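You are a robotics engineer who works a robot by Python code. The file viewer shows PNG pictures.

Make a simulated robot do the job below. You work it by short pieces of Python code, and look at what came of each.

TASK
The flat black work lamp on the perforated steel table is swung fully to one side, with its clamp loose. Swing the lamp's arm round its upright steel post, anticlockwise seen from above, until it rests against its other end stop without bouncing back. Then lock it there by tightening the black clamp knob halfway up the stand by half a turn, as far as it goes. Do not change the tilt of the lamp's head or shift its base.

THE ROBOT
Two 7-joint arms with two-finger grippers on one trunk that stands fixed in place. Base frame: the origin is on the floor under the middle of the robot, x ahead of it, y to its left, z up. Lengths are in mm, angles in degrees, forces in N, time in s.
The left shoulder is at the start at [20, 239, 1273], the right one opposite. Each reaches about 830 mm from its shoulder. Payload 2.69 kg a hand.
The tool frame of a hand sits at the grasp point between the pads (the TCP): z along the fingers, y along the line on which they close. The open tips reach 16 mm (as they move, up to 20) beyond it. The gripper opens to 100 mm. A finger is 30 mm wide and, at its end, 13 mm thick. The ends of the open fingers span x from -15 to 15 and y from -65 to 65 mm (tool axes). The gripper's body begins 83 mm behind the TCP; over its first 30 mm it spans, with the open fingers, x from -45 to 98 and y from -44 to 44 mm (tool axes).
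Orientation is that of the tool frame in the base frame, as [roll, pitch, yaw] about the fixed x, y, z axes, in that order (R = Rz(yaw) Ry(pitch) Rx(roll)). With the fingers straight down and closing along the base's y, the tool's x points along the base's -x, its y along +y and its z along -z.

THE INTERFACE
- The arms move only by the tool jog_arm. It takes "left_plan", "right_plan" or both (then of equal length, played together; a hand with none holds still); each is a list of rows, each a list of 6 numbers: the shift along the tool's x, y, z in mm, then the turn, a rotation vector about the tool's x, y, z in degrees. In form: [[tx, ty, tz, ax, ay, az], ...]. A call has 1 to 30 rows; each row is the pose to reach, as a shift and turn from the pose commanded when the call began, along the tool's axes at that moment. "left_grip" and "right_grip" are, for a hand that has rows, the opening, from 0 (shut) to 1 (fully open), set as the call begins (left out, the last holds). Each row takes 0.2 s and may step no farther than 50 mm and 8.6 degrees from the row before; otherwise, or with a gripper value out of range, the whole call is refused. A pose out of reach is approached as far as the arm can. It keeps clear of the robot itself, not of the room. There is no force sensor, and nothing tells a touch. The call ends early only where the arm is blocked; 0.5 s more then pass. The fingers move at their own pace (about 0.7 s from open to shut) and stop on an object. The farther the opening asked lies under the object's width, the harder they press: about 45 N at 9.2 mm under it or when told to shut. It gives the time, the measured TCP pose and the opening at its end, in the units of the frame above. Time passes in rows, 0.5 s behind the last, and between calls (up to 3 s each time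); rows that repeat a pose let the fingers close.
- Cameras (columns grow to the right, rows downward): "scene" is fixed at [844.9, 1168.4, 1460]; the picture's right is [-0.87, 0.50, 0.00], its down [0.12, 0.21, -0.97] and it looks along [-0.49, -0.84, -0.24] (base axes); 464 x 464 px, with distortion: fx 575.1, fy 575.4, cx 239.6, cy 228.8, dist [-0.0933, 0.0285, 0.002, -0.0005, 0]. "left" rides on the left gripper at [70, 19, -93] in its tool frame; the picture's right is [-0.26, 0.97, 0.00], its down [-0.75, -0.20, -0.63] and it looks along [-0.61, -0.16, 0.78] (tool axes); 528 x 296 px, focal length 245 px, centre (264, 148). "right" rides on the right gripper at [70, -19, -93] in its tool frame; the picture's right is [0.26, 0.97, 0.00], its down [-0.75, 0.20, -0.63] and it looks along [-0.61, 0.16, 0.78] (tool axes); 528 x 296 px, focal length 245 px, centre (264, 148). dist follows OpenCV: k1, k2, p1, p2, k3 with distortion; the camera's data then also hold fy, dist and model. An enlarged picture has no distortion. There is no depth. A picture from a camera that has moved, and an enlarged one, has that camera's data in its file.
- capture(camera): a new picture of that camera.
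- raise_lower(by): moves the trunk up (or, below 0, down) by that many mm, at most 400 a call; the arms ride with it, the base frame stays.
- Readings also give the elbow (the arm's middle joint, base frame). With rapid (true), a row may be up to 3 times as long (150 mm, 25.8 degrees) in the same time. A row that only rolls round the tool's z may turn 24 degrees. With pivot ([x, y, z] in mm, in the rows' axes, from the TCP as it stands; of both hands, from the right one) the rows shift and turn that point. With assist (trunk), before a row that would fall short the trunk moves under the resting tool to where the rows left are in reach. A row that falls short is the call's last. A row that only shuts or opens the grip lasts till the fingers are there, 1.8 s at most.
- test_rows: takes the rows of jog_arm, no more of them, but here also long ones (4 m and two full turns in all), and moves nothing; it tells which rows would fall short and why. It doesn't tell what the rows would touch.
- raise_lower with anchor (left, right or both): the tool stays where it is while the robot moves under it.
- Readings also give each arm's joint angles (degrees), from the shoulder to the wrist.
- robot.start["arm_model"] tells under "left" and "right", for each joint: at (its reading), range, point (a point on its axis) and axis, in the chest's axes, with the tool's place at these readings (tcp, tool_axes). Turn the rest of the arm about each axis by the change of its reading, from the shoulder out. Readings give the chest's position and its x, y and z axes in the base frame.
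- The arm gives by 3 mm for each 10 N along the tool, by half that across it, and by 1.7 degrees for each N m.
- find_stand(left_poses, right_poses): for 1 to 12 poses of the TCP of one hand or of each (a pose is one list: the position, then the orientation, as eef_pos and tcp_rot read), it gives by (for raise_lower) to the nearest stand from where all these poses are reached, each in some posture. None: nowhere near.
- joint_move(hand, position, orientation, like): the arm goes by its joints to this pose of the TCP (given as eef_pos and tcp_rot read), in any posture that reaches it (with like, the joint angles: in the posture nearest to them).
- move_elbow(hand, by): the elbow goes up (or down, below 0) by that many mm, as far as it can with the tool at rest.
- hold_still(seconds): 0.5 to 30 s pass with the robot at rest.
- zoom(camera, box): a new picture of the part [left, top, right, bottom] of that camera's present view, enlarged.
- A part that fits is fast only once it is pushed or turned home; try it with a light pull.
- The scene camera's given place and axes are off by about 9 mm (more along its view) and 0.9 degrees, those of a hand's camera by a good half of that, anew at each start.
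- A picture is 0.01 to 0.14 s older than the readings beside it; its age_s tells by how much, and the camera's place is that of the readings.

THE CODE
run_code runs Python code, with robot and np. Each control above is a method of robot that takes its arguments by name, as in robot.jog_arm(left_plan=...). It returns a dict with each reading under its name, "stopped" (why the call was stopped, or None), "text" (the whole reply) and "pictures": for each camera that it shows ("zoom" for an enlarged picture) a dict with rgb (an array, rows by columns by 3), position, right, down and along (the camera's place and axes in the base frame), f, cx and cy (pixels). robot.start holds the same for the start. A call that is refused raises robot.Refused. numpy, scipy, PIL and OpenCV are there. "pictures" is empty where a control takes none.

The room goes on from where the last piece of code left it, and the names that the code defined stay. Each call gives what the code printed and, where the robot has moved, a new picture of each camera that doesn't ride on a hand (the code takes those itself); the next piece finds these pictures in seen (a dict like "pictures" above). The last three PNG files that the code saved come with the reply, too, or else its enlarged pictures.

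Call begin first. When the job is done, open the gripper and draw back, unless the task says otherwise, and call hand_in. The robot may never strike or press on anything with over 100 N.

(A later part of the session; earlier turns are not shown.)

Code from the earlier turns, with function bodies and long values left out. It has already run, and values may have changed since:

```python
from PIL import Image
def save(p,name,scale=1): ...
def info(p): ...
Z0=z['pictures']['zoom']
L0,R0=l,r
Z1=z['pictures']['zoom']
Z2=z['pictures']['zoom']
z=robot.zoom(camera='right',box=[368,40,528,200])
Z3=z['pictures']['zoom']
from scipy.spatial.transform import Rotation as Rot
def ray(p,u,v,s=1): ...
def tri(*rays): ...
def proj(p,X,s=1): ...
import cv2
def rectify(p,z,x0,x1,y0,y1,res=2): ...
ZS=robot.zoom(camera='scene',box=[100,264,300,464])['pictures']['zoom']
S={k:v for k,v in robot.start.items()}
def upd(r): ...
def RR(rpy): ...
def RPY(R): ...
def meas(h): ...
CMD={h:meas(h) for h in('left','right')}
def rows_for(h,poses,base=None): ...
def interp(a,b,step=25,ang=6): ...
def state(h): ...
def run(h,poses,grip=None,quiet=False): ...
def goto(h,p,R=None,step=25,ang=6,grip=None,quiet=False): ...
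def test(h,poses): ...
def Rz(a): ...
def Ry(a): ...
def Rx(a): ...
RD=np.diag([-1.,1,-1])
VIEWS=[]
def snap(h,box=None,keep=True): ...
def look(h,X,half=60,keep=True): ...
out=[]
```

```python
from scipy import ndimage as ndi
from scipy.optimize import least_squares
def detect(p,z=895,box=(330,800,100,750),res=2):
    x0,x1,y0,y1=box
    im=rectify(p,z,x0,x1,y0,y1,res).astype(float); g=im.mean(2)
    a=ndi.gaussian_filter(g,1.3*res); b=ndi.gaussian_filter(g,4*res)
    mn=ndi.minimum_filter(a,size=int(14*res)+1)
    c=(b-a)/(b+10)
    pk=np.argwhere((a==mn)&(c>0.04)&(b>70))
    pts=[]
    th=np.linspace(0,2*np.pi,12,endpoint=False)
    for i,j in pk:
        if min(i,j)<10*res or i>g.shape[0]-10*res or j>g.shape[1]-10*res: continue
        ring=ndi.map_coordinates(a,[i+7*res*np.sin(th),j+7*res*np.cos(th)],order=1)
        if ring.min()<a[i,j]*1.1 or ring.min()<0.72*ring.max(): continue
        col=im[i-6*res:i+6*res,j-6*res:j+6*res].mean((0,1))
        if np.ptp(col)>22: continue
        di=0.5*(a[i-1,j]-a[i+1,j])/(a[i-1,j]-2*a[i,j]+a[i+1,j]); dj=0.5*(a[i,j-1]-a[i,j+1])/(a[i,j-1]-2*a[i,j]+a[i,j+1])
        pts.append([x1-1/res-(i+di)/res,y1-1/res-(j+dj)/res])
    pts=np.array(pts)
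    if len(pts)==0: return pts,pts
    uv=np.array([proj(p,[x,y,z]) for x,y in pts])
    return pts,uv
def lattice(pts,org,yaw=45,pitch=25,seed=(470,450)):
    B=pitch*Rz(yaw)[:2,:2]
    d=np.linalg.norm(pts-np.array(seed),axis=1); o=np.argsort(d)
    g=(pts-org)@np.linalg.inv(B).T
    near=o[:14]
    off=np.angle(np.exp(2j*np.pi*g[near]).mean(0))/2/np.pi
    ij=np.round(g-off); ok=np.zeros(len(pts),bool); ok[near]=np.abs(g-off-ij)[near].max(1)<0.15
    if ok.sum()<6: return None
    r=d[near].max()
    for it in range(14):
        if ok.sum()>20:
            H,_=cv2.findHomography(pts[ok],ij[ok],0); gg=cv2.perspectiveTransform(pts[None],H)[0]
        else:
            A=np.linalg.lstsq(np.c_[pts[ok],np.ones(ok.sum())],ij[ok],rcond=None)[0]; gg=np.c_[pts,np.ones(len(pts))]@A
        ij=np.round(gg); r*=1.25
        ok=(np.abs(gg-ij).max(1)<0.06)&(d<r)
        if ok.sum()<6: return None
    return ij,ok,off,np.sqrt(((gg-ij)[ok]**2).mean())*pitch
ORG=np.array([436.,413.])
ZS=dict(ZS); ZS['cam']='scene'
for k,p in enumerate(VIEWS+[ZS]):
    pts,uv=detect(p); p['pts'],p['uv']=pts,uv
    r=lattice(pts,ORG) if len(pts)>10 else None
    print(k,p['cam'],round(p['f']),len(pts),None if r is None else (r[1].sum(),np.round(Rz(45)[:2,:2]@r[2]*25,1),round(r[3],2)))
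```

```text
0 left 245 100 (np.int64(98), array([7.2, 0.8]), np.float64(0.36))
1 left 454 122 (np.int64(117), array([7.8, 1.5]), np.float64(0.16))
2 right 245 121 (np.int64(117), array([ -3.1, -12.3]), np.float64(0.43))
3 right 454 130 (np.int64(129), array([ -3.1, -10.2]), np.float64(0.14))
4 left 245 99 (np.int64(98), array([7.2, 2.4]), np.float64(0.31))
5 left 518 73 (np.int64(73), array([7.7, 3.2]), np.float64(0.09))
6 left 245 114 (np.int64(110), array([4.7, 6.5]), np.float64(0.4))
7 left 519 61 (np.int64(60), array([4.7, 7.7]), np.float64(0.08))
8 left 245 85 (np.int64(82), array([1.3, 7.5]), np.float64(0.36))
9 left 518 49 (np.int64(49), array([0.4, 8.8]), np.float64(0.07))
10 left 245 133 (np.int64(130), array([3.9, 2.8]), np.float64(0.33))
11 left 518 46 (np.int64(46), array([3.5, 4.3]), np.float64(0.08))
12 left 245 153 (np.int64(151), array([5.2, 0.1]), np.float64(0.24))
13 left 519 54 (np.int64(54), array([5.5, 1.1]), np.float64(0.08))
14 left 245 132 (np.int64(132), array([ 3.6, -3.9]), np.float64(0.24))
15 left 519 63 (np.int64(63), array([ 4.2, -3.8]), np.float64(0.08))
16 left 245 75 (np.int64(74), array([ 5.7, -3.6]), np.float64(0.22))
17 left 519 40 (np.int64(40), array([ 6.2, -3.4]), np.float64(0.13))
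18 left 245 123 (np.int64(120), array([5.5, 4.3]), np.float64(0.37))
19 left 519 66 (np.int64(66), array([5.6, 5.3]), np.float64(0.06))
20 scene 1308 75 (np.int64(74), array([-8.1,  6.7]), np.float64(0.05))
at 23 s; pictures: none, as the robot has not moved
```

```python
def ray(p,u,v,s=1):
    u=(u+0.5)/s; v=(v+0.5)/s
    d=np.array(p['along'])+np.array(p['right'])*(u-p['cx'])/p['f']+np.array(p['down'])*(v-p['cy'])/p['f']
    return np.array(p['position'],float), d/np.linalg.norm(d)
def proj(p,X,s=1):
    d=np.array(X,float)-np.array(p['position'])
    z=d@np.array(p['along'])
    return np.stack([p['cx']+p['f']*(d@np.array(p['right']))/z,p['cy']+p['f']*(d@np.array(p['down']))/z],-1)*s-0.5
def rectify(p,z,x0,x1,y0,y1,res=2):
    xs=np.arange(x0,x1,1/res); ys=np.arange(y0,y1,1/res)
    X,Y=np.meshgrid(xs[::-1],ys[::-1],indexing='ij')
    uv=proj(p,np.stack([X,Y,np.full_like(X,z)],-1)).astype(np.float32)
    return cv2.remap(p['rgb'].astype(np.uint8),uv[...,0],uv[...,1],cv2.INTER_CUBIC)
def camR(p):
    M=np.array([p['right'],p['down'],p['along']],float).T
    U,_,Vt=np.linalg.svd(M); return U@Vt
def corr(p,c,extra=None):
    q=dict(p); R=camR(p); pos=np.array(p['position'],float)+R@c[:3]; R=R@Rot.from_rotvec(np.radians(c[3:6])).as_matrix()
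    if extra is not None:
        dR=Rot.from_rotvec(np.radians(extra[3:])).as_matrix(); o=p['pose'][0]
        pos=o+dR@(pos-o)+extra[:3]; R=dR@R
    q['position']=pos; q['right'],q['down'],q['along']=R.T
    return q
def prep(p,c=None,org=ORG):
    q=p if c is None else corr(p,c)
    pts,uv=detect(q,z=TAB[2])
    r=lattice(pts,org) if len(pts)>10 else None
    if r is None: p['ij']=None; return
    p['ij']=r[0][r[1]]; p['uv']=uv[r[1]]
TAB=np.array([436,413,895,45,25.])
for box in ([0,364,100,464],[80,364,180,464],[160,364,260,464],[230,364,330,464]):
    VIEWS.append(snap('scene',box,keep=False))
VIEWS.append(ZS)
for p in VIEWS: prep(p)
print([(p['cam'],None if p['ij'] is None else len(p['ij'])) for p in VIEWS])
def holes(ij,T): return np.c_[T[:2]+T[4]*ij@Rz(T[3])[:2,:2].T,np.full(len(ij),T[2])]
def BA(views,fixpitch=True):
    vs=[p for p in views if p.get('ij') is not None]
    keys=[]
    for p in vs:
        if p['cam']!='scene':
            k=(p['cam'],)+tuple(np.round(p['position'],1))
            if k not in keys: keys.append(k)
            p['k']=keys.index(k)
    cams=['left','right','scene']
    def f(x):
        T=x[:5]; C=x[5:23].reshape(3,6); E=x[23:].reshape(-1,6); res=[]
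        for p in vs:
            q=corr(p,C[cams.index(p['cam'])],None if p['cam']=='scene' else E[p['k']])
            res.append(((proj(q,holes(p['ij'],T))-p['uv'])/0.3).ravel())
        res.append((E/np.array([.5,.5,.5,.1,.1,.1])).ravel())
        res.append((C/np.array([[4,4,4,.5,.5,.5]]*2+[[9,9,12,.9,.9,.9]])).ravel())
        res.append([(T[4]-25)/(0.001 if fixpitch else 1)])
        return np.concatenate(res)
    x0=np.r_[TAB,np.zeros(18+6*len(keys))]
    s=least_squares(f,x0,loss='soft_l1',x_scale='jac')
    x=s.x; cov=np.linalg.inv(s.jac.T@s.jac); sd=np.sqrt(np.diag(cov))
    print('T',np.round(x[:5],2),np.round(sd[:5],2)); print(np.round(x[5:23].reshape(3,6),2)); print(np.round(sd[5:23].reshape(3,6),2)); print(np.round(x[23:].reshape(-1,6),2)); print('rms',np.sqrt((s.fun**2).mean()))
    return x[:5],dict(zip(cams,x[5:23].reshape(3,6))),x[23:].reshape(-1,6)
T1,CAL,EE=BA(VIEWS,False)
T1,CAL,EE=BA(VIEWS,True)
```

```text
[('left', 101), ('left', 118), ('right', 114), ('right', 127), ('left', 97), ('left', 73), ('left', 113), ('left', 60), ('left', 84), ('left', 48), ('left', 128), ('left', 46), ('left', 151), ('left', 54), ('left', 132), ('left', 63), ('left', 74), ('left', 40), ('left', 119), ('left', 65), ('scene', 43), ('scene', 60), ('scene', 36), ('scene', None), ('scene', 74)]
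T [435.24 413.1  901.84  44.94  25.29] [0.42 0.39 2.21 0.14 0.14]
[[-1.73 -0.26 -4.24  0.37 -0.06 -0.28]
 [ 0.19  1.89 -3.16 -0.19  0.45  0.91]
 [-7.54  1.51 -9.92  0.67 -0.02  0.38]]
[[0.47 0.55 1.28 0.04 0.08 0.13]
 [2.13 1.21 1.78 0.11 0.14 0.15]
 [2.28 1.13 4.91 0.04 0.14 0.05]]
[[ 0.55  0.64 -0.24 -0.08 -0.03  0.05]
 [-0.    0.    0.05  0.02  0.   -0.01]
 [ 0.29 -0.81 -0.63 -0.06 -0.03 -0.04]
 [-0.17 -0.28  0.32 -0.04  0.05  0.06]
 [ 0.12 -0.15  0.41 -0.01  0.08 -0.1 ]
 [-0.8   0.21  1.8   0.14  0.07  0.05]
 [-0.05  0.37 -0.43 -0.04  0.09 -0.06]
 [-0.29  0.15 -0.16  0.05 -0.04 -0.06]
 [ 0.    0.1   0.36 -0.04 -0.08  0.02]
 [ 0.13 -0.44 -0.41 -0.11  0.03  0.09]]
rms 19.055142250831178
T [434.89 413.38 906.16  44.93  25.  ] [0.38 0.36 0.88 0.15 0.  ]
[[-1.55 -0.21 -2.25  0.37 -0.06 -0.27]
 [ 4.2   2.66 -0.34 -0.19  0.45  0.92]
 [-7.5   1.21  0.24  0.67 -0.01  0.38]]
[[0.47 0.54 0.78 0.04 0.08 0.13]
 [1.01 1.16 1.07 0.11 0.14 0.15]
 [2.27 1.12 0.64 0.04 0.14 0.05]]
[[ 1.37  0.73 -0.91 -0.08 -0.03  0.05]
 [ 0.01  0.05  0.03  0.02  0.   -0.01]
 [ 0.36 -0.66 -0.63 -0.06 -0.03 -0.03]
 [-0.17 -0.19  0.32 -0.03  0.04  0.06]
 [ 0.17 -0.15  0.41 -0.01  0.07 -0.1 ]
 [-0.81  0.21  1.97  0.14  0.07  0.05]
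 [-0.12  0.36 -0.26 -0.04  0.09 -0.06]
 [-0.31  0.01 -0.05  0.04 -0.05 -0.06]
 [ 0.07  0.11  0.33 -0.04 -0.08  0.02]
 [-0.05 -0.47 -0.31 -0.11  0.04  0.09]]
rms 19.056844497888132
at 23 s; pictures: 047_zoom.png, 048_zoom.png, 049_zoom.png
```

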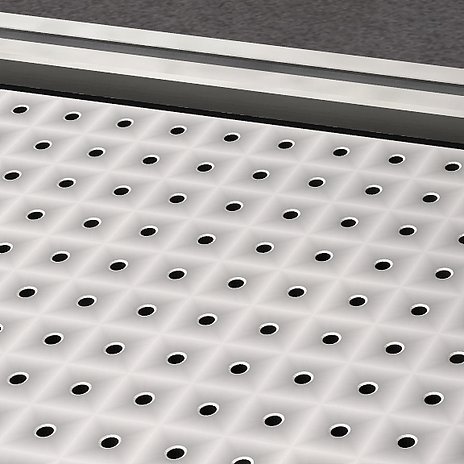

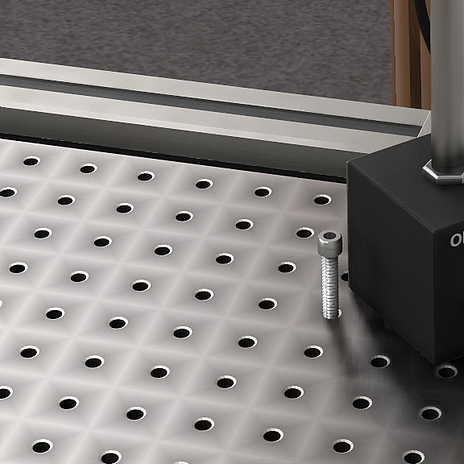

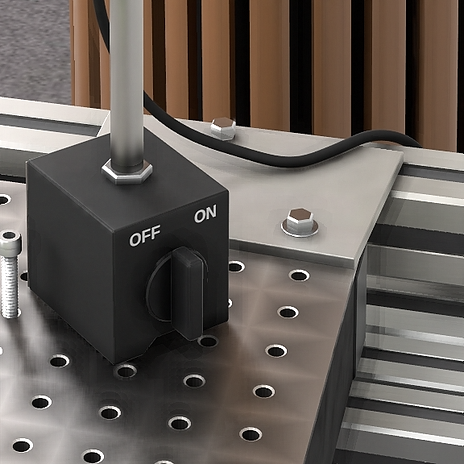

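```python
TAB=T1.copy()
for p in VIEWS: prep(p,CAL[p['cam']],org=TAB[:2])
for i,p in enumerate(VIEWS):
    if p['ij'] is not None:
        e=proj(corr(p,CAL[p['cam']]),holes(p['ij'],TAB))-p['uv']; print(i,p['cam'],np.round(e.mean(0),2),np.round(e.std(0),2))
T1,CAL,EE=BA(VIEWS,False)
```

```text
0 left [0.22 0.28] [0.13 0.17]
1 left [0.28 0.63] [0.26 0.25]
2 right [0.2  0.05] [0.22 0.17]
3 right [0.06 0.09] [0.11 0.08]
4 left [-0.39  0.19] [0.16 0.12]
5 left [-1.28  0.64] [0.23 0.23]
6 left [ 0.14 -0.14] [0.3  0.17]
7 left [ 0.01 -0.49] [0.11 0.15]
8 left [-0.01 -0.13] [0.2  0.31]
9 left [-0.19 -0.47] [0.11 0.29]
10 left [0.83 0.39] [0.34 0.25]
11 left [1.34 0.42] [0.27 0.13]
12 left [-0.04 -0.51] [0.15 0.13]
13 left [-0.27 -0.67] [0.17 0.12]
14 left [ 0.06 -0.11] [0.16 0.16]
15 left [ 0.1 -0.1] [0.12 0.18]
16 left [0.17 0.42] [0.11 0.17]
17 left [0.17 1.  ] [0.05 0.27]
18 left [-0.36 -0.2 ] [0.19 0.24]
19 left [-1.33 -0.18] [0.14 0.18]
20 scene [-1.78 -2.21] [0.46 0.62]
21 scene [-0.73 -0.97] [0.41 0.57]
22 scene [0.4  0.42] [0.4  0.46]
24 scene [-0.19 -0.18] [0.35 0.41]
T [435.31 413.08 901.7   44.94  25.3 ] [0.42 0.39 2.21 0.14 0.14]
[[ -1.73  -0.29  -4.2    0.37  -0.05  -0.28]
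 [  0.24   1.92  -3.15  -0.19   0.44   0.9 ]
 [ -4.75  -3.23 -11.78   0.42  -0.07   0.65]]
[[0.47 0.56 1.29 0.04 0.08 0.13]
 [2.13 1.19 1.79 0.11 0.14 0.15]
 [2.17 0.9  4.93 0.01 0.14 0.03]]
[[ 0.5   0.59 -0.28 -0.08 -0.04  0.05]
 [-0.    0.    0.05  0.02  0.   -0.01]
 [ 0.3  -0.9  -0.62 -0.05 -0.03 -0.03]
 [-0.14 -0.31  0.33 -0.04  0.05  0.06]
 [ 0.1  -0.17  0.41 -0.01  0.07 -0.1 ]
 [-0.7   0.28  1.85  0.12  0.08  0.05]
 [-0.1   0.36 -0.45 -0.04  0.07 -0.06]
 [-0.28  0.17 -0.16  0.05 -0.04 -0.06]
 [ 0.03  0.12  0.37 -0.04 -0.08  0.02]
 [ 0.14 -0.47 -0.41 -0.11  0.03  0.09]]
rms 0.5506607387236285
at 23 s; pictures: none, as the robot has not moved
```

```python
TAB=T1.copy()
def C(p,cam=None):
    cam=cam or p['cam']
    if 'k' in p and cam!='scene': return corr(p,CAL[cam],EE[p['k']])
    return corr(p,CAL[cam])
z0,z1=C(Z0,'scene'),C(Z1,'scene'); z2,z3=C(VIEWS[1]),C(VIEWS[3])
print('post top',tri(ray(z1,440,105,2),ray(z2,882,417,3),ray(z3,1437,476,3)))
print('post base',tri(ray(z0,494,675,2),ray(z2,852,210,3),ray(z3,1068,210,3)))
print('knob',tri(ray(z1,640,486,2),ray(z2,940,272,3),ray(z3,1425,347,3)))
print('rod top',tri(ray(z0,457,92,2),ray(z2,925,620,3)))
print('ball',tri(ray(z0,308,120,2),ray(z2,797,745,3),ray(z3,1298,760,3)))
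print('rod collar',tri(ray(z1,346,490,2),ray(z2,895,395,3),ray(z3,1270,430,3)))
print('post collar',tri(ray(z1,442,480,2),ray(z2,870,335,3),ray(z3,1298,375,3)))
print('ball nut',tri(ray(z0,365,108,2),ray(z2,828,695,3),ray(z3,1425,742,3)))
print('screw',tri(ray(z0,385,737,2),ray(z2,826,302,3),ray(z3,922,263,3)))
print('lamp corner near top front',tri(ray(z0,193,217,2),ray(z2,865,812,3),ray(z3,1105,825,3)))
print('lamp corner far top front',tri(ray(z0,213,110,2),ray(z2,436,733,3),ray(z3,897,595,3)))
ZT=snap('scene',[190,235,268,313],keep=False); save(ZT,'zt.png',2)
save(VIEWS[11],'a.png',3); save(VIEWS[13],'b.png',3)
```

```text
post top (array([ 394.4,  432.7, 1133.8]), [0.5, 1.0, 0.6])
post base (array([395. , 432.9, 958.8]), [0.2, 1.4, 1.5])
knob (array([ 377.5,  456.9, 1083.8]), [0.5, 0.4, 0.5])
rod top (array([ 411.4,  435.3, 1207.4]), [0.2, 0.2])
ball (array([ 452.9,  393.9, 1192.2]), [0.6, 0.3, 0.6])
rod collar (array([ 412.1,  436.4, 1083.1]), [0.3, 0.3, 0.0])
post collar (array([ 394.4,  433. , 1079.3]), [0.5, 1.6, 1.3])
ball nut (array([ 434.9,  407.3, 1198.5]), [1.1, 0.9, 1.2])
screw (array([435.3, 413.7, 933.4]), [0.1, 0.1, 0.0])
lamp corner near top front (array([ 506.9,  401.9, 1164.7]), [1.1, 1.3, 1.3])
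lamp corner far top front (array([ 444.4,  287.5, 1166.6]), [0.7, 1.2, 1.0])
at 23 s; pictures: zt.png, a.png, b.png
```

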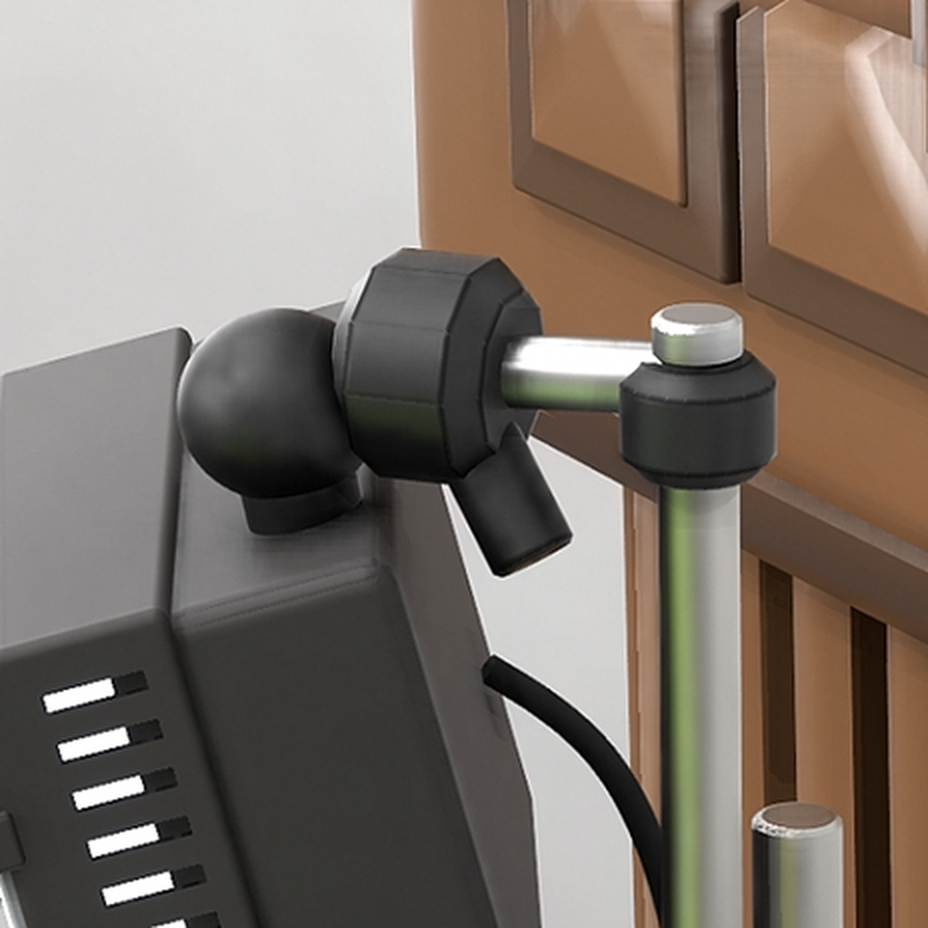

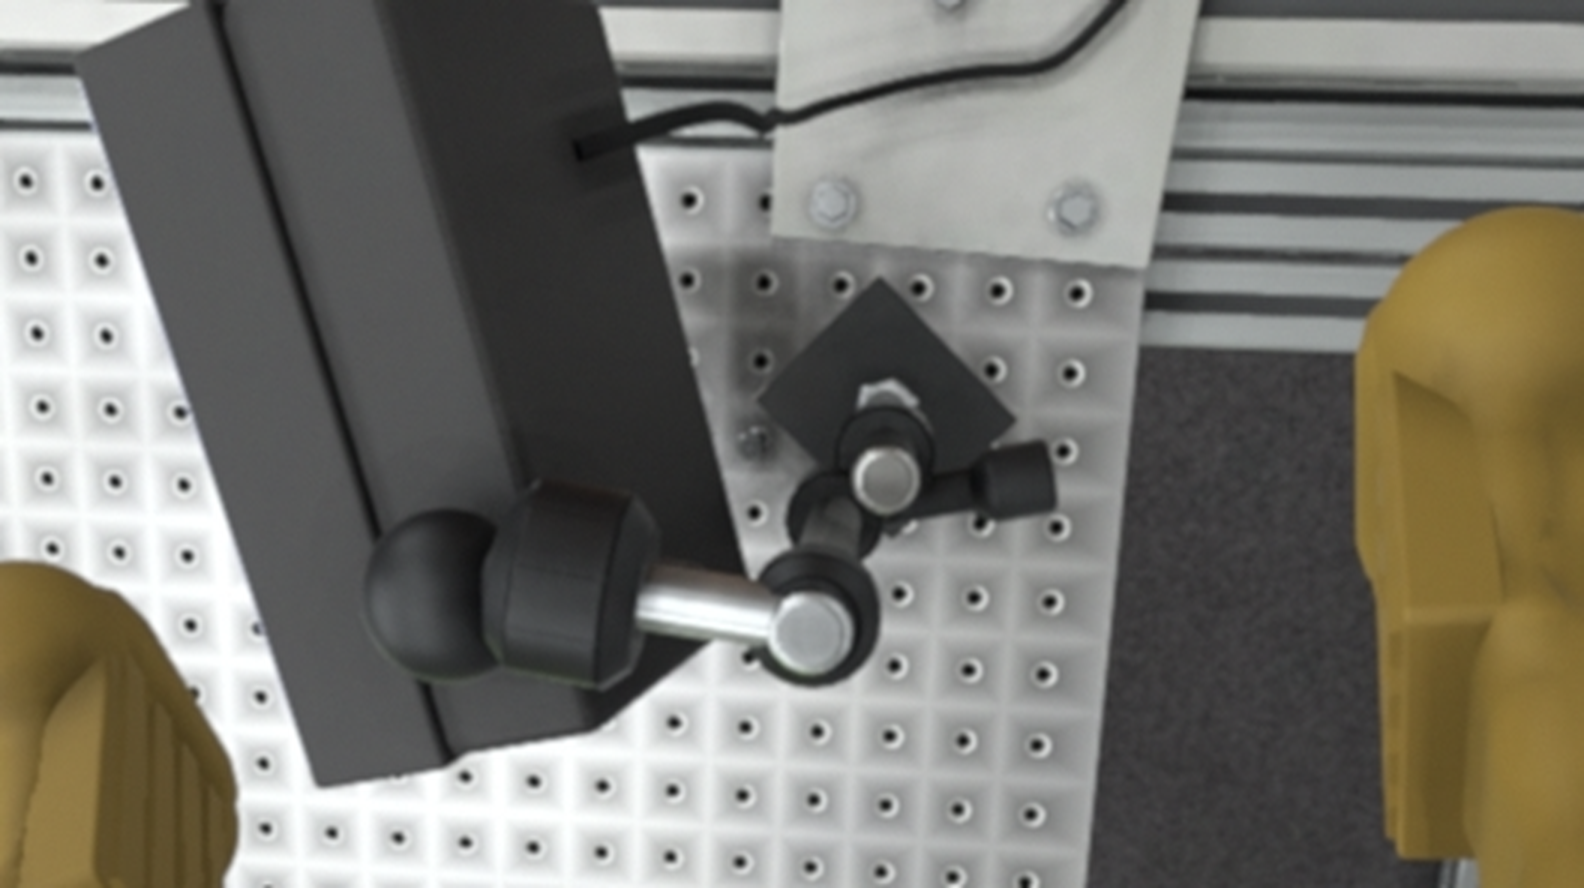

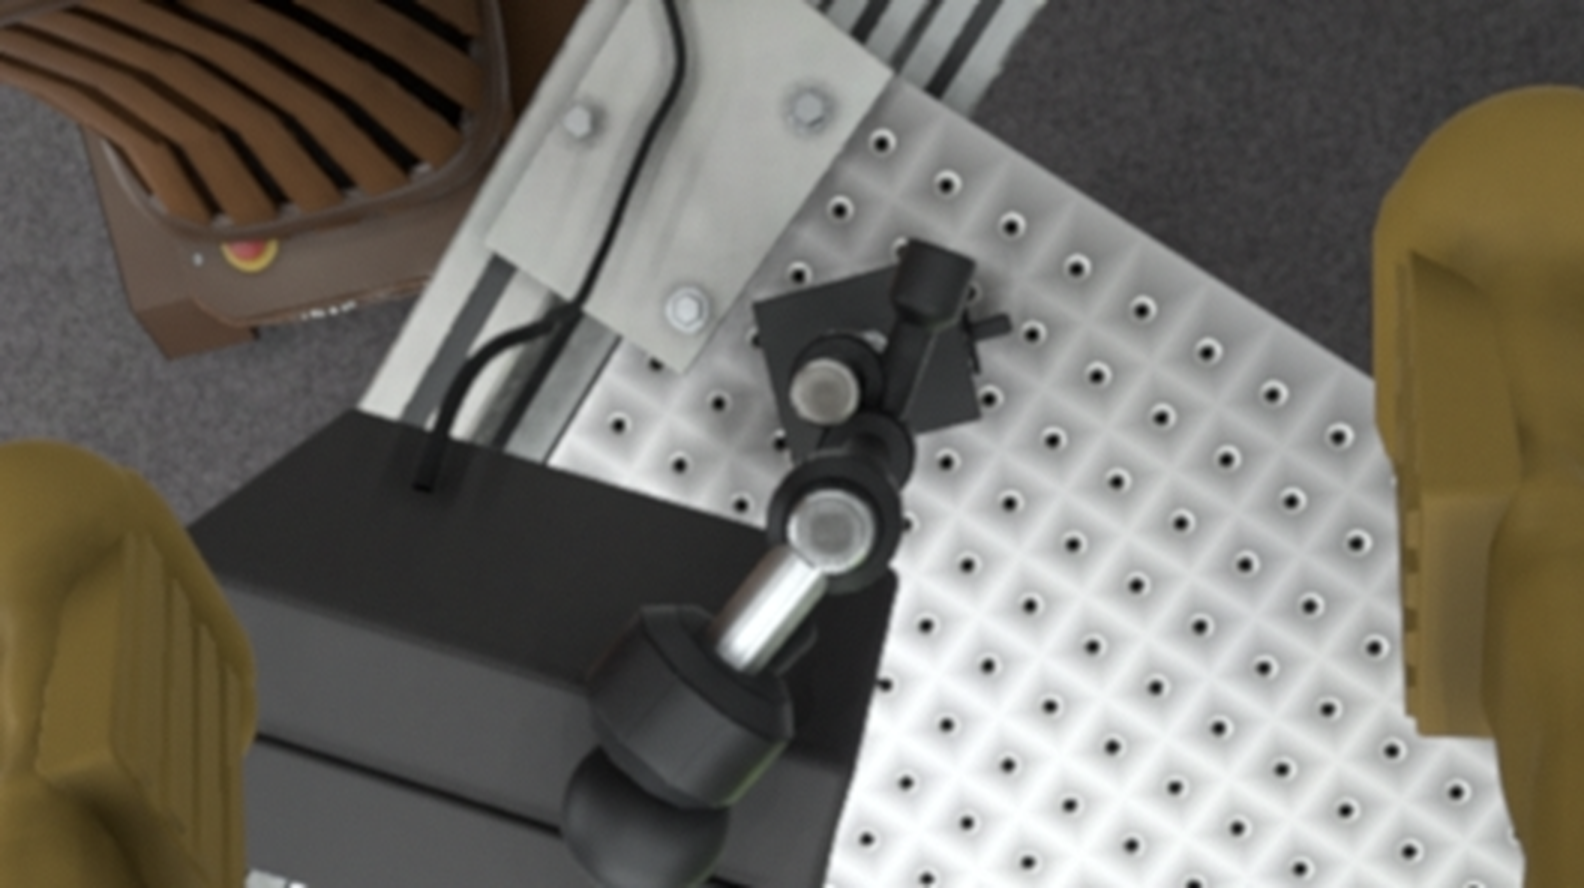

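```python
zt=C(ZT); a=C(VIEWS[11]); b=C(VIEWS[13])
print('rod top',tri(ray(zt,697,317,2),ray(a,810,632,3),ray(b,828,528,3)))
print('post top',tri(ray(zt,798,818,2),ray(a,886,479,3),ray(b,825,390,3),ray(z3,1437,476,3)))
print('nut',tri(ray(zt,436,365,2),ray(a,570,585,3),ray(b,690,705,3),ray(z3,1425,742,3)))
print('ball',tri(ray(zt,277,405,2),ray(a,449,595,3),ray(b,645,815,3),ray(z3,1298,760,3)))
print('arm at nut',tri(ray(zt,515,373,2),ray(a,645,596,3),ray(b,738,655,3)))
print('top back near corner',tri(ray(zt,385,567,2),ray(a,592,728,3)))
print('top seam near corner',tri(ray(zt,170,615,2),ray(a,447,760,3)))
print('knob end',tri(ray(z1,692,487,2),ray(a,1052,475,3),ray(b,943,250,3)))
print('knob neck',tri(ray(z1,565,487,2),ray(a,972,492,3),ray(b,922,322,3)))
for nm,p,X,px,s in(('nut',a,(435,408,1197),203,3),('nut',zt,(435,408,1197),232,2),('ball',a,(453,394,1192),172,3),('knob w',a,(377,457,1083),72,3),('knob h',z1,(377,457,1083),170,2),('post',z1,(394,433,1130),91,2)):
    print(nm,px/s/p['f']*((np.array(X)-p['position'])@p['along']))
```

```text
rod top (array([ 411.1,  435.1, 1208.1]), [0.5, 0.3, 0.6])
post top (array([ 394.4,  432.6, 1133.9]), [0.4, 0.5, 0.8, 0.5])
nut (array([ 435. ,  407.3, 1198.9]), [0.8, 1.0, 0.7, 1.0])
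ball (array([ 452.8,  394.5, 1191.9]), [0.5, 0.2, 0.5, 0.4])
arm at nut (array([ 428.3,  416. , 1198.2]), [0.3, 0.9, 1.0])
top back near corner (array([ 454.7,  426.5, 1179.1]), [0.3, 0.3])
top seam near corner (array([ 480. ,  414.1, 1173.6]), [0.4, 0.4])
knob end (array([ 371.5,  460.3, 1083.2]), [0.3, 0.5, 0.4])
knob neck (array([ 386.3,  452.1, 1083.4]), [0.7, 0.6, 1.0])
nut 31.21301303850998
nut 31.017710155830475
ball 27.303303875134286
knob w 15.741010714962094
knob h 23.211369498374424
post 12.439850313378962
at 23 s; pictures: none, as the robot has not moved
```

```python
POST=np.array([394.5,432.7,0]); NUT0=np.array([435,407.5,1198.5]); ARMDIR=-49.5
def swing(X,th): return POST+Rz(th)@(np.array(X,float)-POST)
def fork(th,z=1207,side=0):
    p=NUT0+side*(Rz(ARMDIR)@np.array([0,1,0])); p=swing(p,th); p[2]=z
    return p,Rz(ARMDIR+th)@RD
test('left',[fork(0,1300),fork(0,1207)]+[fork(t) for t in range(15,151,15)])
REF={'all':snap('scene',[160,240,340,460],keep=False),'base':snap('scene',[220,375,298,453],keep=False),'top':ZT,'mid':snap('scene',[220,295,298,373],keep=False)}
goto('left',*fork(0,1300),grip=0.42)
goto('left',*fork(0,1250),step=10)
f,zz=look('left',NUT0,60,keep=False)
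s=snap('scene',[170,200,290,320],keep=False)
save(f,'a.png',2); save(s,'b.png',2)
```

```text
every row is in reach
left t 25.4 pos [ 432.4  408.7 1298.9] err [-2.6  1.2 -1.1] roterr [-0.   0.   0.2] w 42.4 q [164.4, 10.1, -19.3, 88.9, -3.9, -72.1, -69.5] elb [131.5, 305.7, 1572.6] stopped None
left t 27.7 pos [ 434.9  406.  1250.7] err [-0.1 -1.5  0.7] roterr [-0.   0.   0.2] w 42.4 q [161.6, 10.4, -19.7, 94.6, -3.1, -63.7, -69.9] elb [145.8, 306.4, 1561.9] stopped None
at 28 s; pictures: scene, a.png, b.png
```

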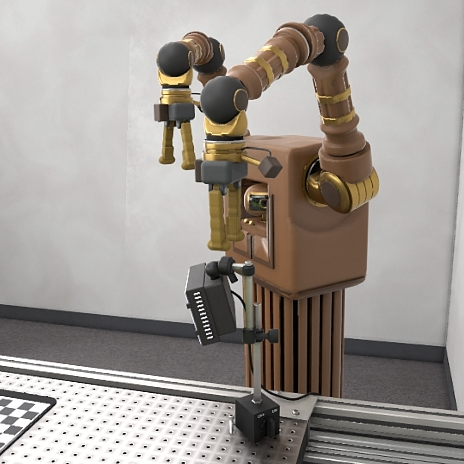

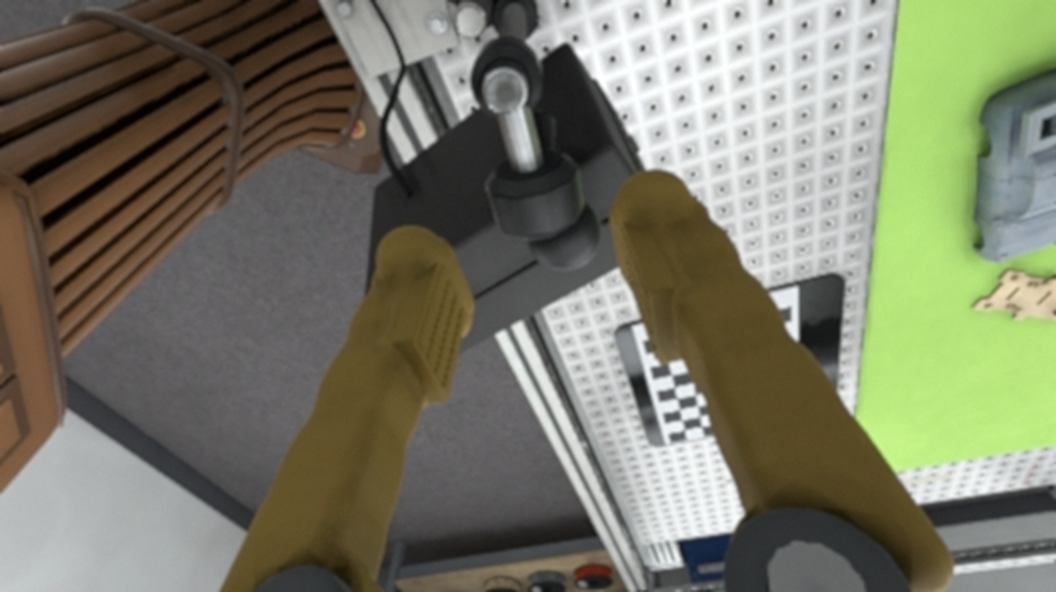

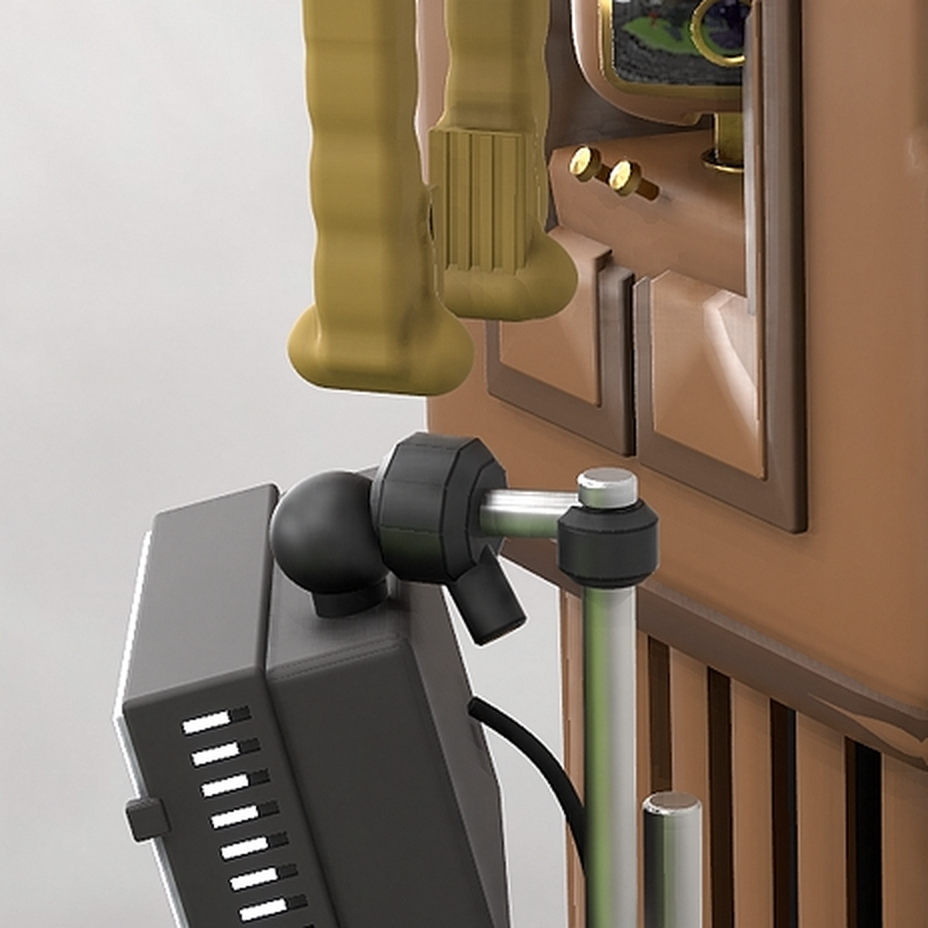

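```python
from PIL import ImageDraw
def overlay(p,polys,name,s=2,cols=None,raw=False):
    q=p if raw else C(p)
    im=Image.fromarray(p['rgb'].astype(np.uint8)); im=im.resize((im.width*s,im.height*s),Image.LANCZOS); d=ImageDraw.Draw(im)
    for i,P in enumerate(polys):
        uv=proj(q,np.array(P,float),s); c=(cols or ['red','cyan','lime','yellow','magenta','orange'])[i%len(cols or range(6))]
        if len(uv)==1: d.ellipse([uv[0,0]-3,uv[0,1]-3,uv[0,0]+3,uv[0,1]+3],outline=c)
        else: d.line([tuple(x) for x in uv],fill=c,width=1)
    if name: im.save(name)
    return im
def fingers(h,tip=19):
    p,R=meas(h); w=S[h+'_width']/2; out=[]
    for sg in(1,-1):
        out.append([p+R@np.array(v) for v in[(-15,sg*w,-19),(15,sg*w,-19),(15,sg*w,tip),(-15,sg*w,tip),(-15,sg*w,-19)]])
        out.append([p+R@np.array(v) for v in[(-15,sg*w,tip),(-15,sg*(w+13),tip),(15,sg*(w+13),tip),(15,sg*w,tip)]])
    out.append([p]); return out
overlay(s,fingers('left'),'b.png'); overlay(f,fingers('left'),'a.png',3)
```

```text
at 28 s; pictures: b.png, a.png
```

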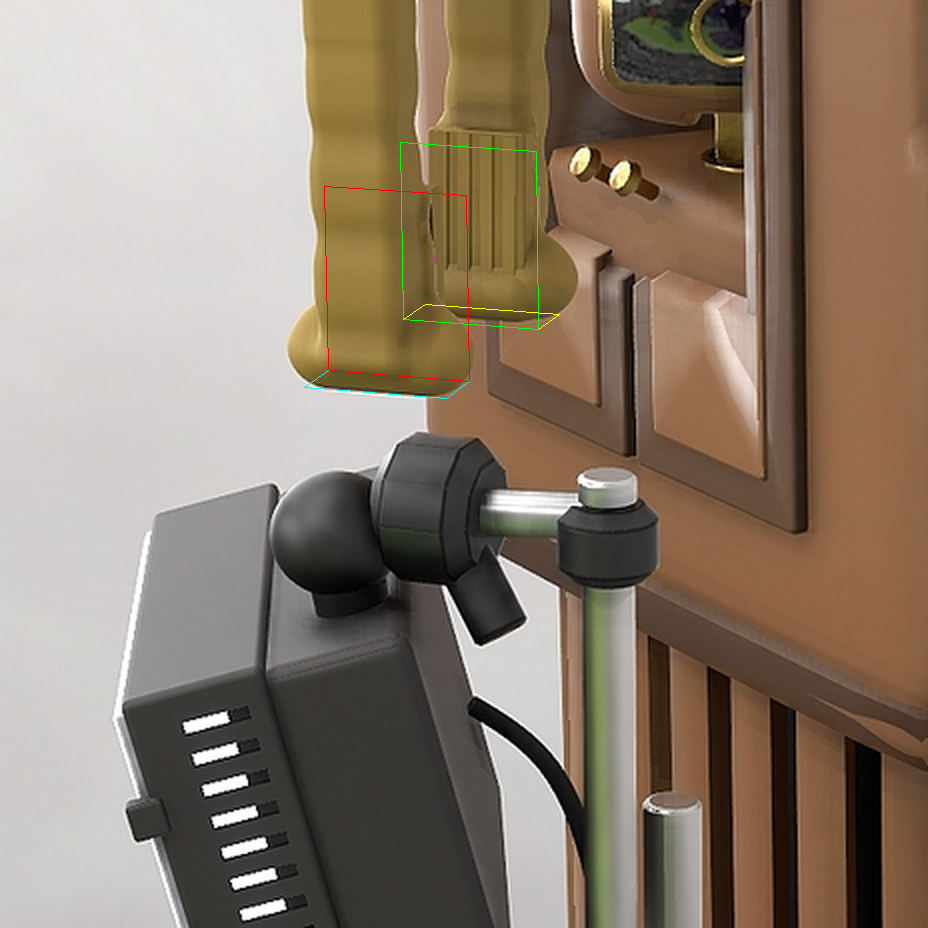

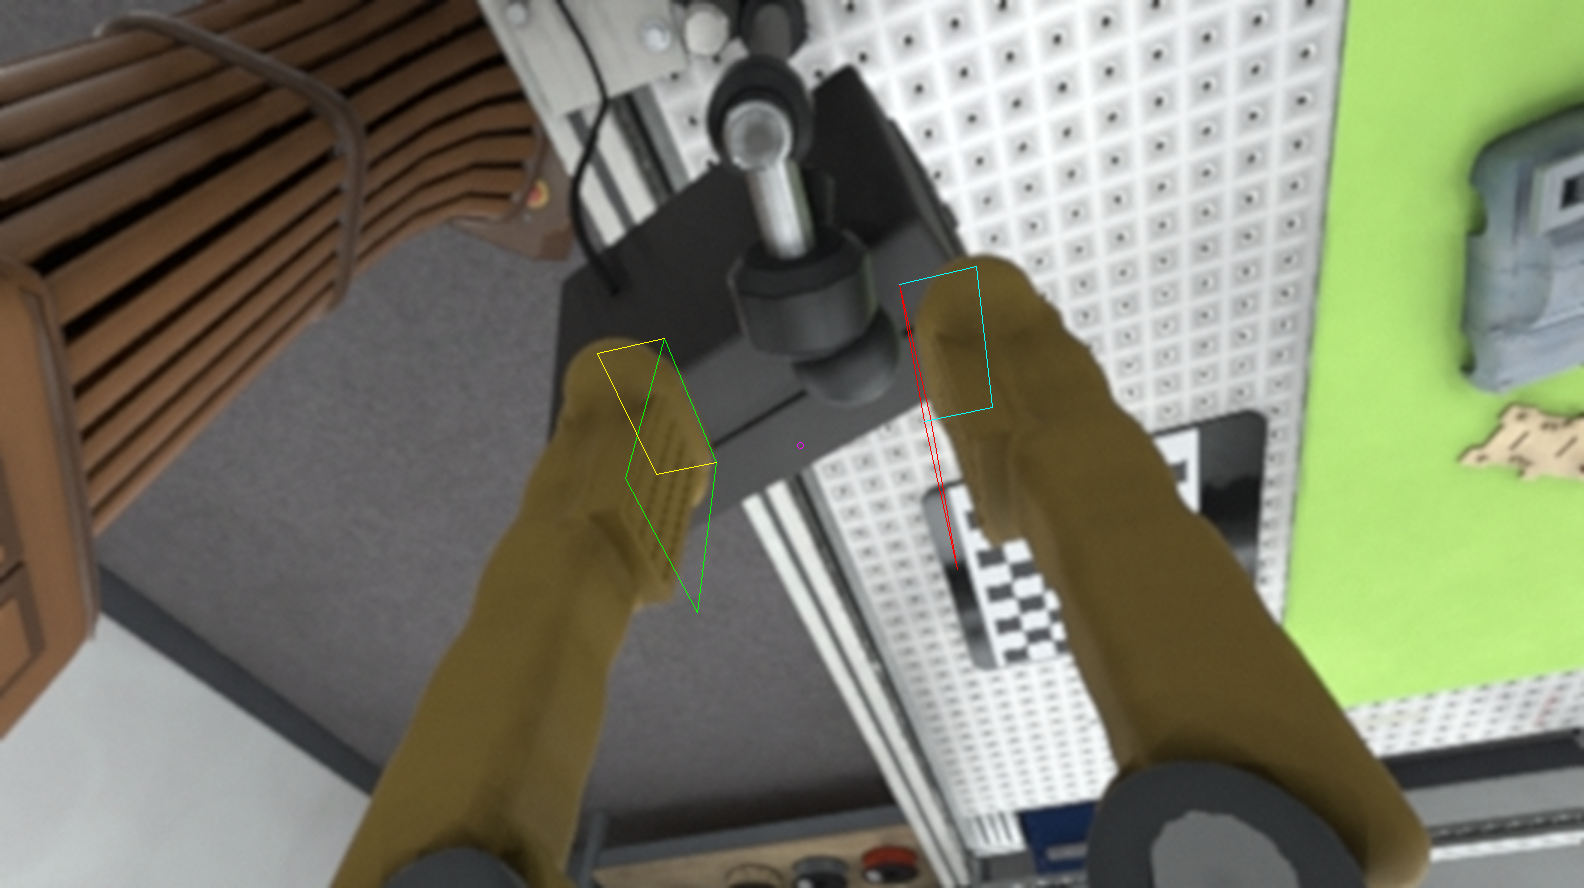

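```python
goto('left',*fork(0,1222),step=5)
f=snap('left',[200,60,340,200],keep=False); overlay(f,fingers('left'),'a.png',2)
goto('left',*fork(0,1208),step=2.5)
f=snap('left',[200,60,340,200],keep=False); overlay(f,fingers('left'),'c.png',2)
s=snap('scene',[170,220,290,340],keep=False); overlay(s,fingers('left'),'b.png')
```

```text
left t 29.3 pos [ 433.8  408.3 1221.5] err [-1.2  0.8 -0.5] roterr [-0.   0.   0.2] w 42.4 q [160.0, 11.2, -19.6, 97.7, -3.4, -58.8, -69.7] elb [154.7, 311.9, 1557.3] stopped None
left t 30.9 pos [ 433.5  406.7 1208.6] err [-1.5 -0.8  0.6] roterr [-0.   0.   0.2] w 42.4 q [158.9, 11.6, -19.4, 98.8, -3.5, -56.5, -69.7] elb [159.2, 311.6, 1556.1] stopped None
at 31 s; pictures: scene, a.png, c.png, b.png
```

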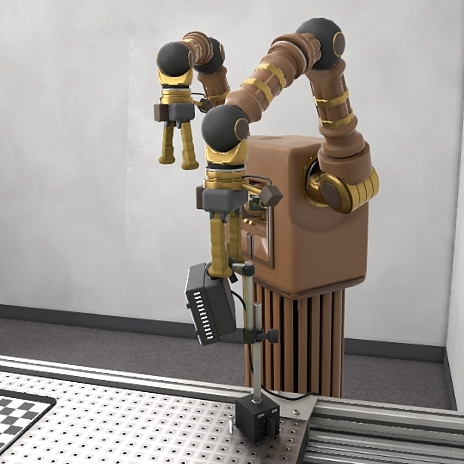

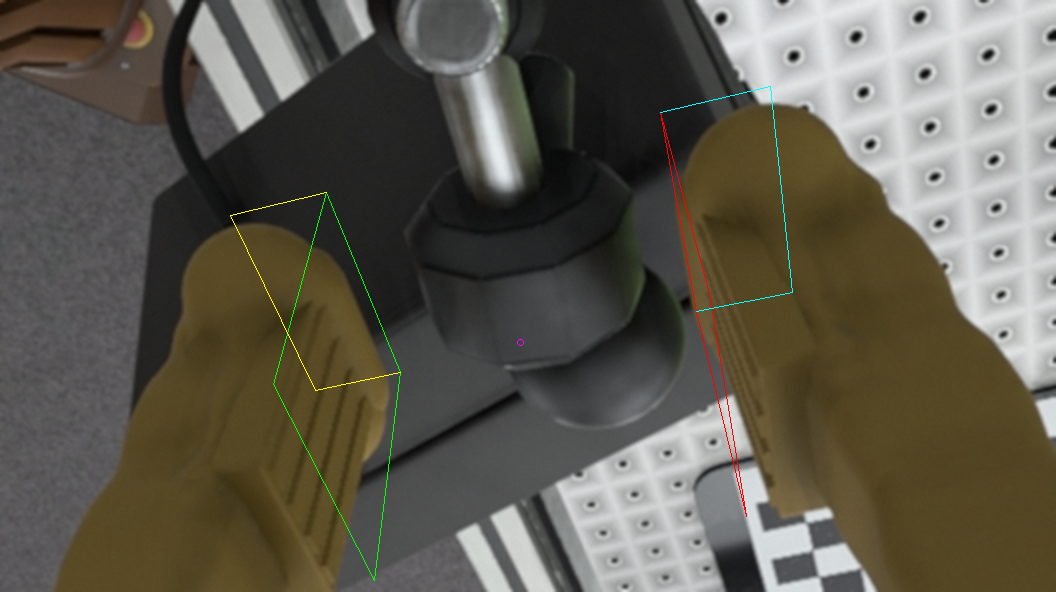

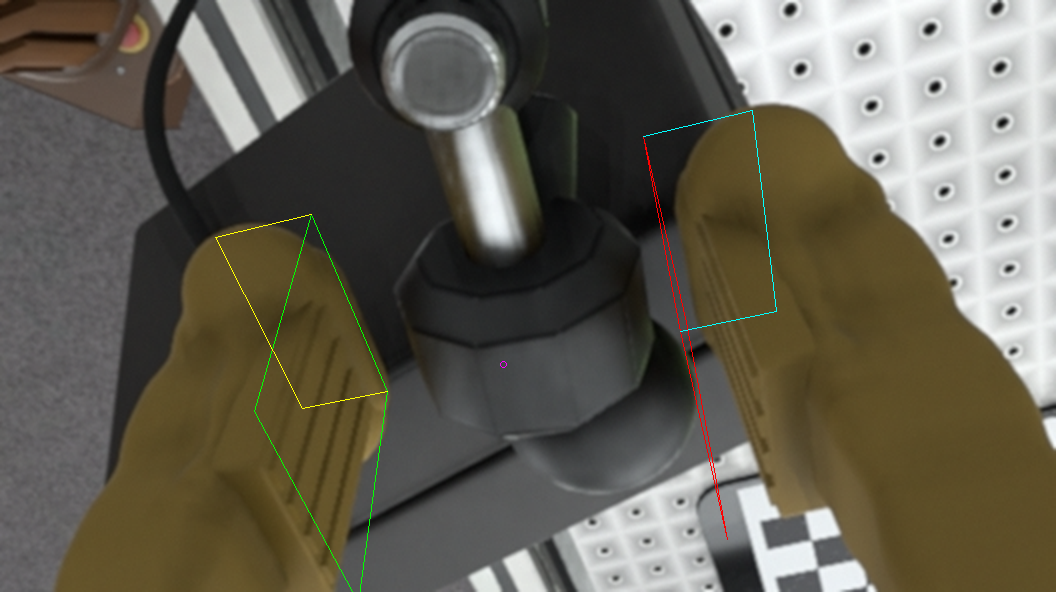

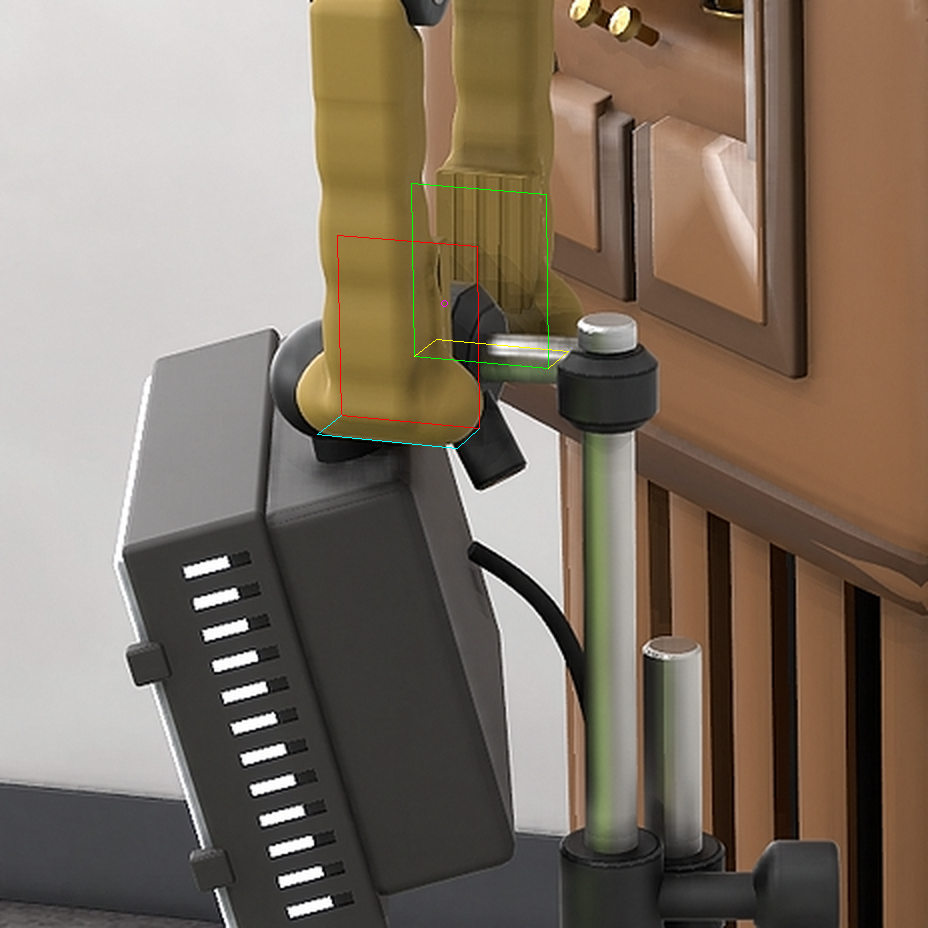

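```python
for i,p in enumerate(VIEWS[:20:2]):
    P,R=p['pose']; print(p['cam'],np.round(R.T@(np.array(p['position'])-P),2),np.round(Rot.from_matrix(R.T@camR(p)).as_euler('xyz',degrees=True),2))
P,R=meas('left'); print(np.round(R.T@(np.array(f['position'])-P),2),np.round(CMD['left'][1].T@(np.array(f['position'])-CMD['left'][0]),2))
for i in range(3):
    upd(robot.hold_still(seconds=0.5)); state('left'); f=snap('left',keep=False); print(f['position'],np.round(CMD['left'][1].T@(np.array(f['position'])-CMD['left'][0]),2))
```

```text
left [ 69.61  18.67 -93.6 ] [-3.8870e+01  2.0000e-02  1.0499e+02]
right [ 69.37 -19.85 -93.43] [-3.897e+01 -2.000e-02  7.486e+01]
left [ 70.33  19.51 -94.23] [-3.9040e+01  8.0000e-02  1.0487e+02]
left [ 68.46  17.92 -94.27] [-38.9   -0.   105.26]
left [ 70.17  18.91 -92.2 ] [-39.08  -0.18 104.98]
left [ 69.77  16.64 -92.36] [-3.890e+01 -5.000e-02  1.051e+02]
left [ 70.38  19.36 -93.4 ] [-3.9030e+01 -3.0000e-02  1.0506e+02]
left [ 69.09  20.   -93.91] [-3.9050e+01  1.0000e-02  1.0504e+02]
left [ 70.72  17.88 -93.46] [-38.97  -0.   104.93]
left [ 68.36  18.98 -95.42] [-38.98   0.23 104.89]
[ 69.73  20.14 -92.5 ] [ 70.17  18.24 -93.1 ]
left t 31.4 pos [ 433.4  406.8 1208.4] err [-1.6 -0.7  0.4] roterr [-0.   0.   0.2] w 42.4 q [158.8, 11.6, -19.4, 98.9, -3.5, -56.5, -69.7] elb [159.2, 311.6, 1556.1] stopped None
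[ 403.2  472.8 1301. ] [ 70.31  18.23 -93.  ]
left t 31.9 pos [ 433.4  406.8 1208.4] err [-1.6 -0.7  0.4] roterr [-0.   0.   0.2] w 42.4 q [158.8, 11.6, -19.4, 98.9, -3.5, -56.5, -69.7] elb [159.2, 311.6, 1556.1] stopped None
[ 403.2  472.8 1301. ] [ 70.31  18.23 -93.  ]
left t 32.4 pos [ 433.4  406.8 1208.4] err [-1.6 -0.7  0.4] roterr [-0.   0.   0.2] w 42.4 q [158.9, 11.6, -19.4, 98.9, -3.5, -56.5, -69.7] elb [159.2, 311.6, 1556.1] stopped None
[ 403.2  472.8 1301. ] [ 70.31  18.23 -93.  ]
at 32 s; pictures: scene
```

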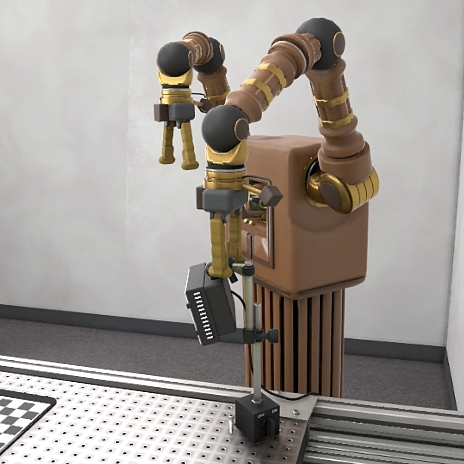

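```python
MOUNT={'left':(np.array([70,19,-93.]),RR([-39,0,105])),'right':(np.array([70,-19,-93.]),RR([-39,0,75]))}
def tpose(p):
    t,M=MOUNT[p['cam']]; R=camR(p)@M.T
    return np.array(p['position'])-R@t,R
print(tpose(f)[0]-CMD['left'][0], Rot.from_matrix(tpose(f)[1]@CMD['left'][1].T).as_rotvec(degrees=True))
def hit(r,p0,n):
    o,d=r; return o+d*((np.array(p0)-o)@n)/(d@n)
A=np.array([506.9,401.9,1165.3]); B=np.array([444.4,287.5,1165.3]); wv=(B-A); n=wv/np.linalg.norm(wv)
prof=[hit(ray(z0,u,v,2),A,n) for u,v in[(192,217),(268,441),(337,421),(334,400),(405,381),(351,174),(272,193)]]
print(np.round(prof,1))
prof=np.array(prof)
HEAD=[np.vstack([prof,prof[:1]]),np.vstack([prof,prof[:1]])+wv]+[np.array([q,q+wv]) for q in prof]
def circ(c,r,ax=(0,0,1),n=24):
    ax=np.array(ax,float); ax/=np.linalg.norm(ax); u=np.cross(ax,[0.3,0.5,0.81]); u/=np.linalg.norm(u); v=np.cross(ax,u)
    t=np.linspace(0,2*np.pi,n+1); return np.array(c)+r*(np.outer(np.cos(t),u)+np.outer(np.sin(t),v))
def model(th):
    parts=HEAD+[circ((411.3,435.3,1208),6),circ(NUT0,15.5,Rz(ARMDIR)[:,0]),np.array([[412,436.4,1083.3],[371.5,460.3,1083.3]])]
    return [np.array([swing(x,th) for x in P]) for P in parts]+[circ((394.4,432.7,1134),6)]
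s=snap('scene',[160,230,300,370],keep=False); overlay(s,model(0),'b.png',cols=['red'])
overlay(VIEWS[3],model(0),'a.png',3,cols=['red'])
```

```text
[-0.2794677 -0.0736346  0.0336408] [ 0.02098185 -0.10557968  0.29364255]
[[ 507.   401.8 1165.8]
 [ 484.3  414.3 1075.1]
 [ 461.1  426.9 1082.7]
 [ 461.9  426.5 1091.3]
 [ 438.1  439.5 1098.4]
 [ 454.8  430.3 1181.4]
 [ 480.7  416.2 1174.6]]
at 32 s; pictures: b.png, a.png
```

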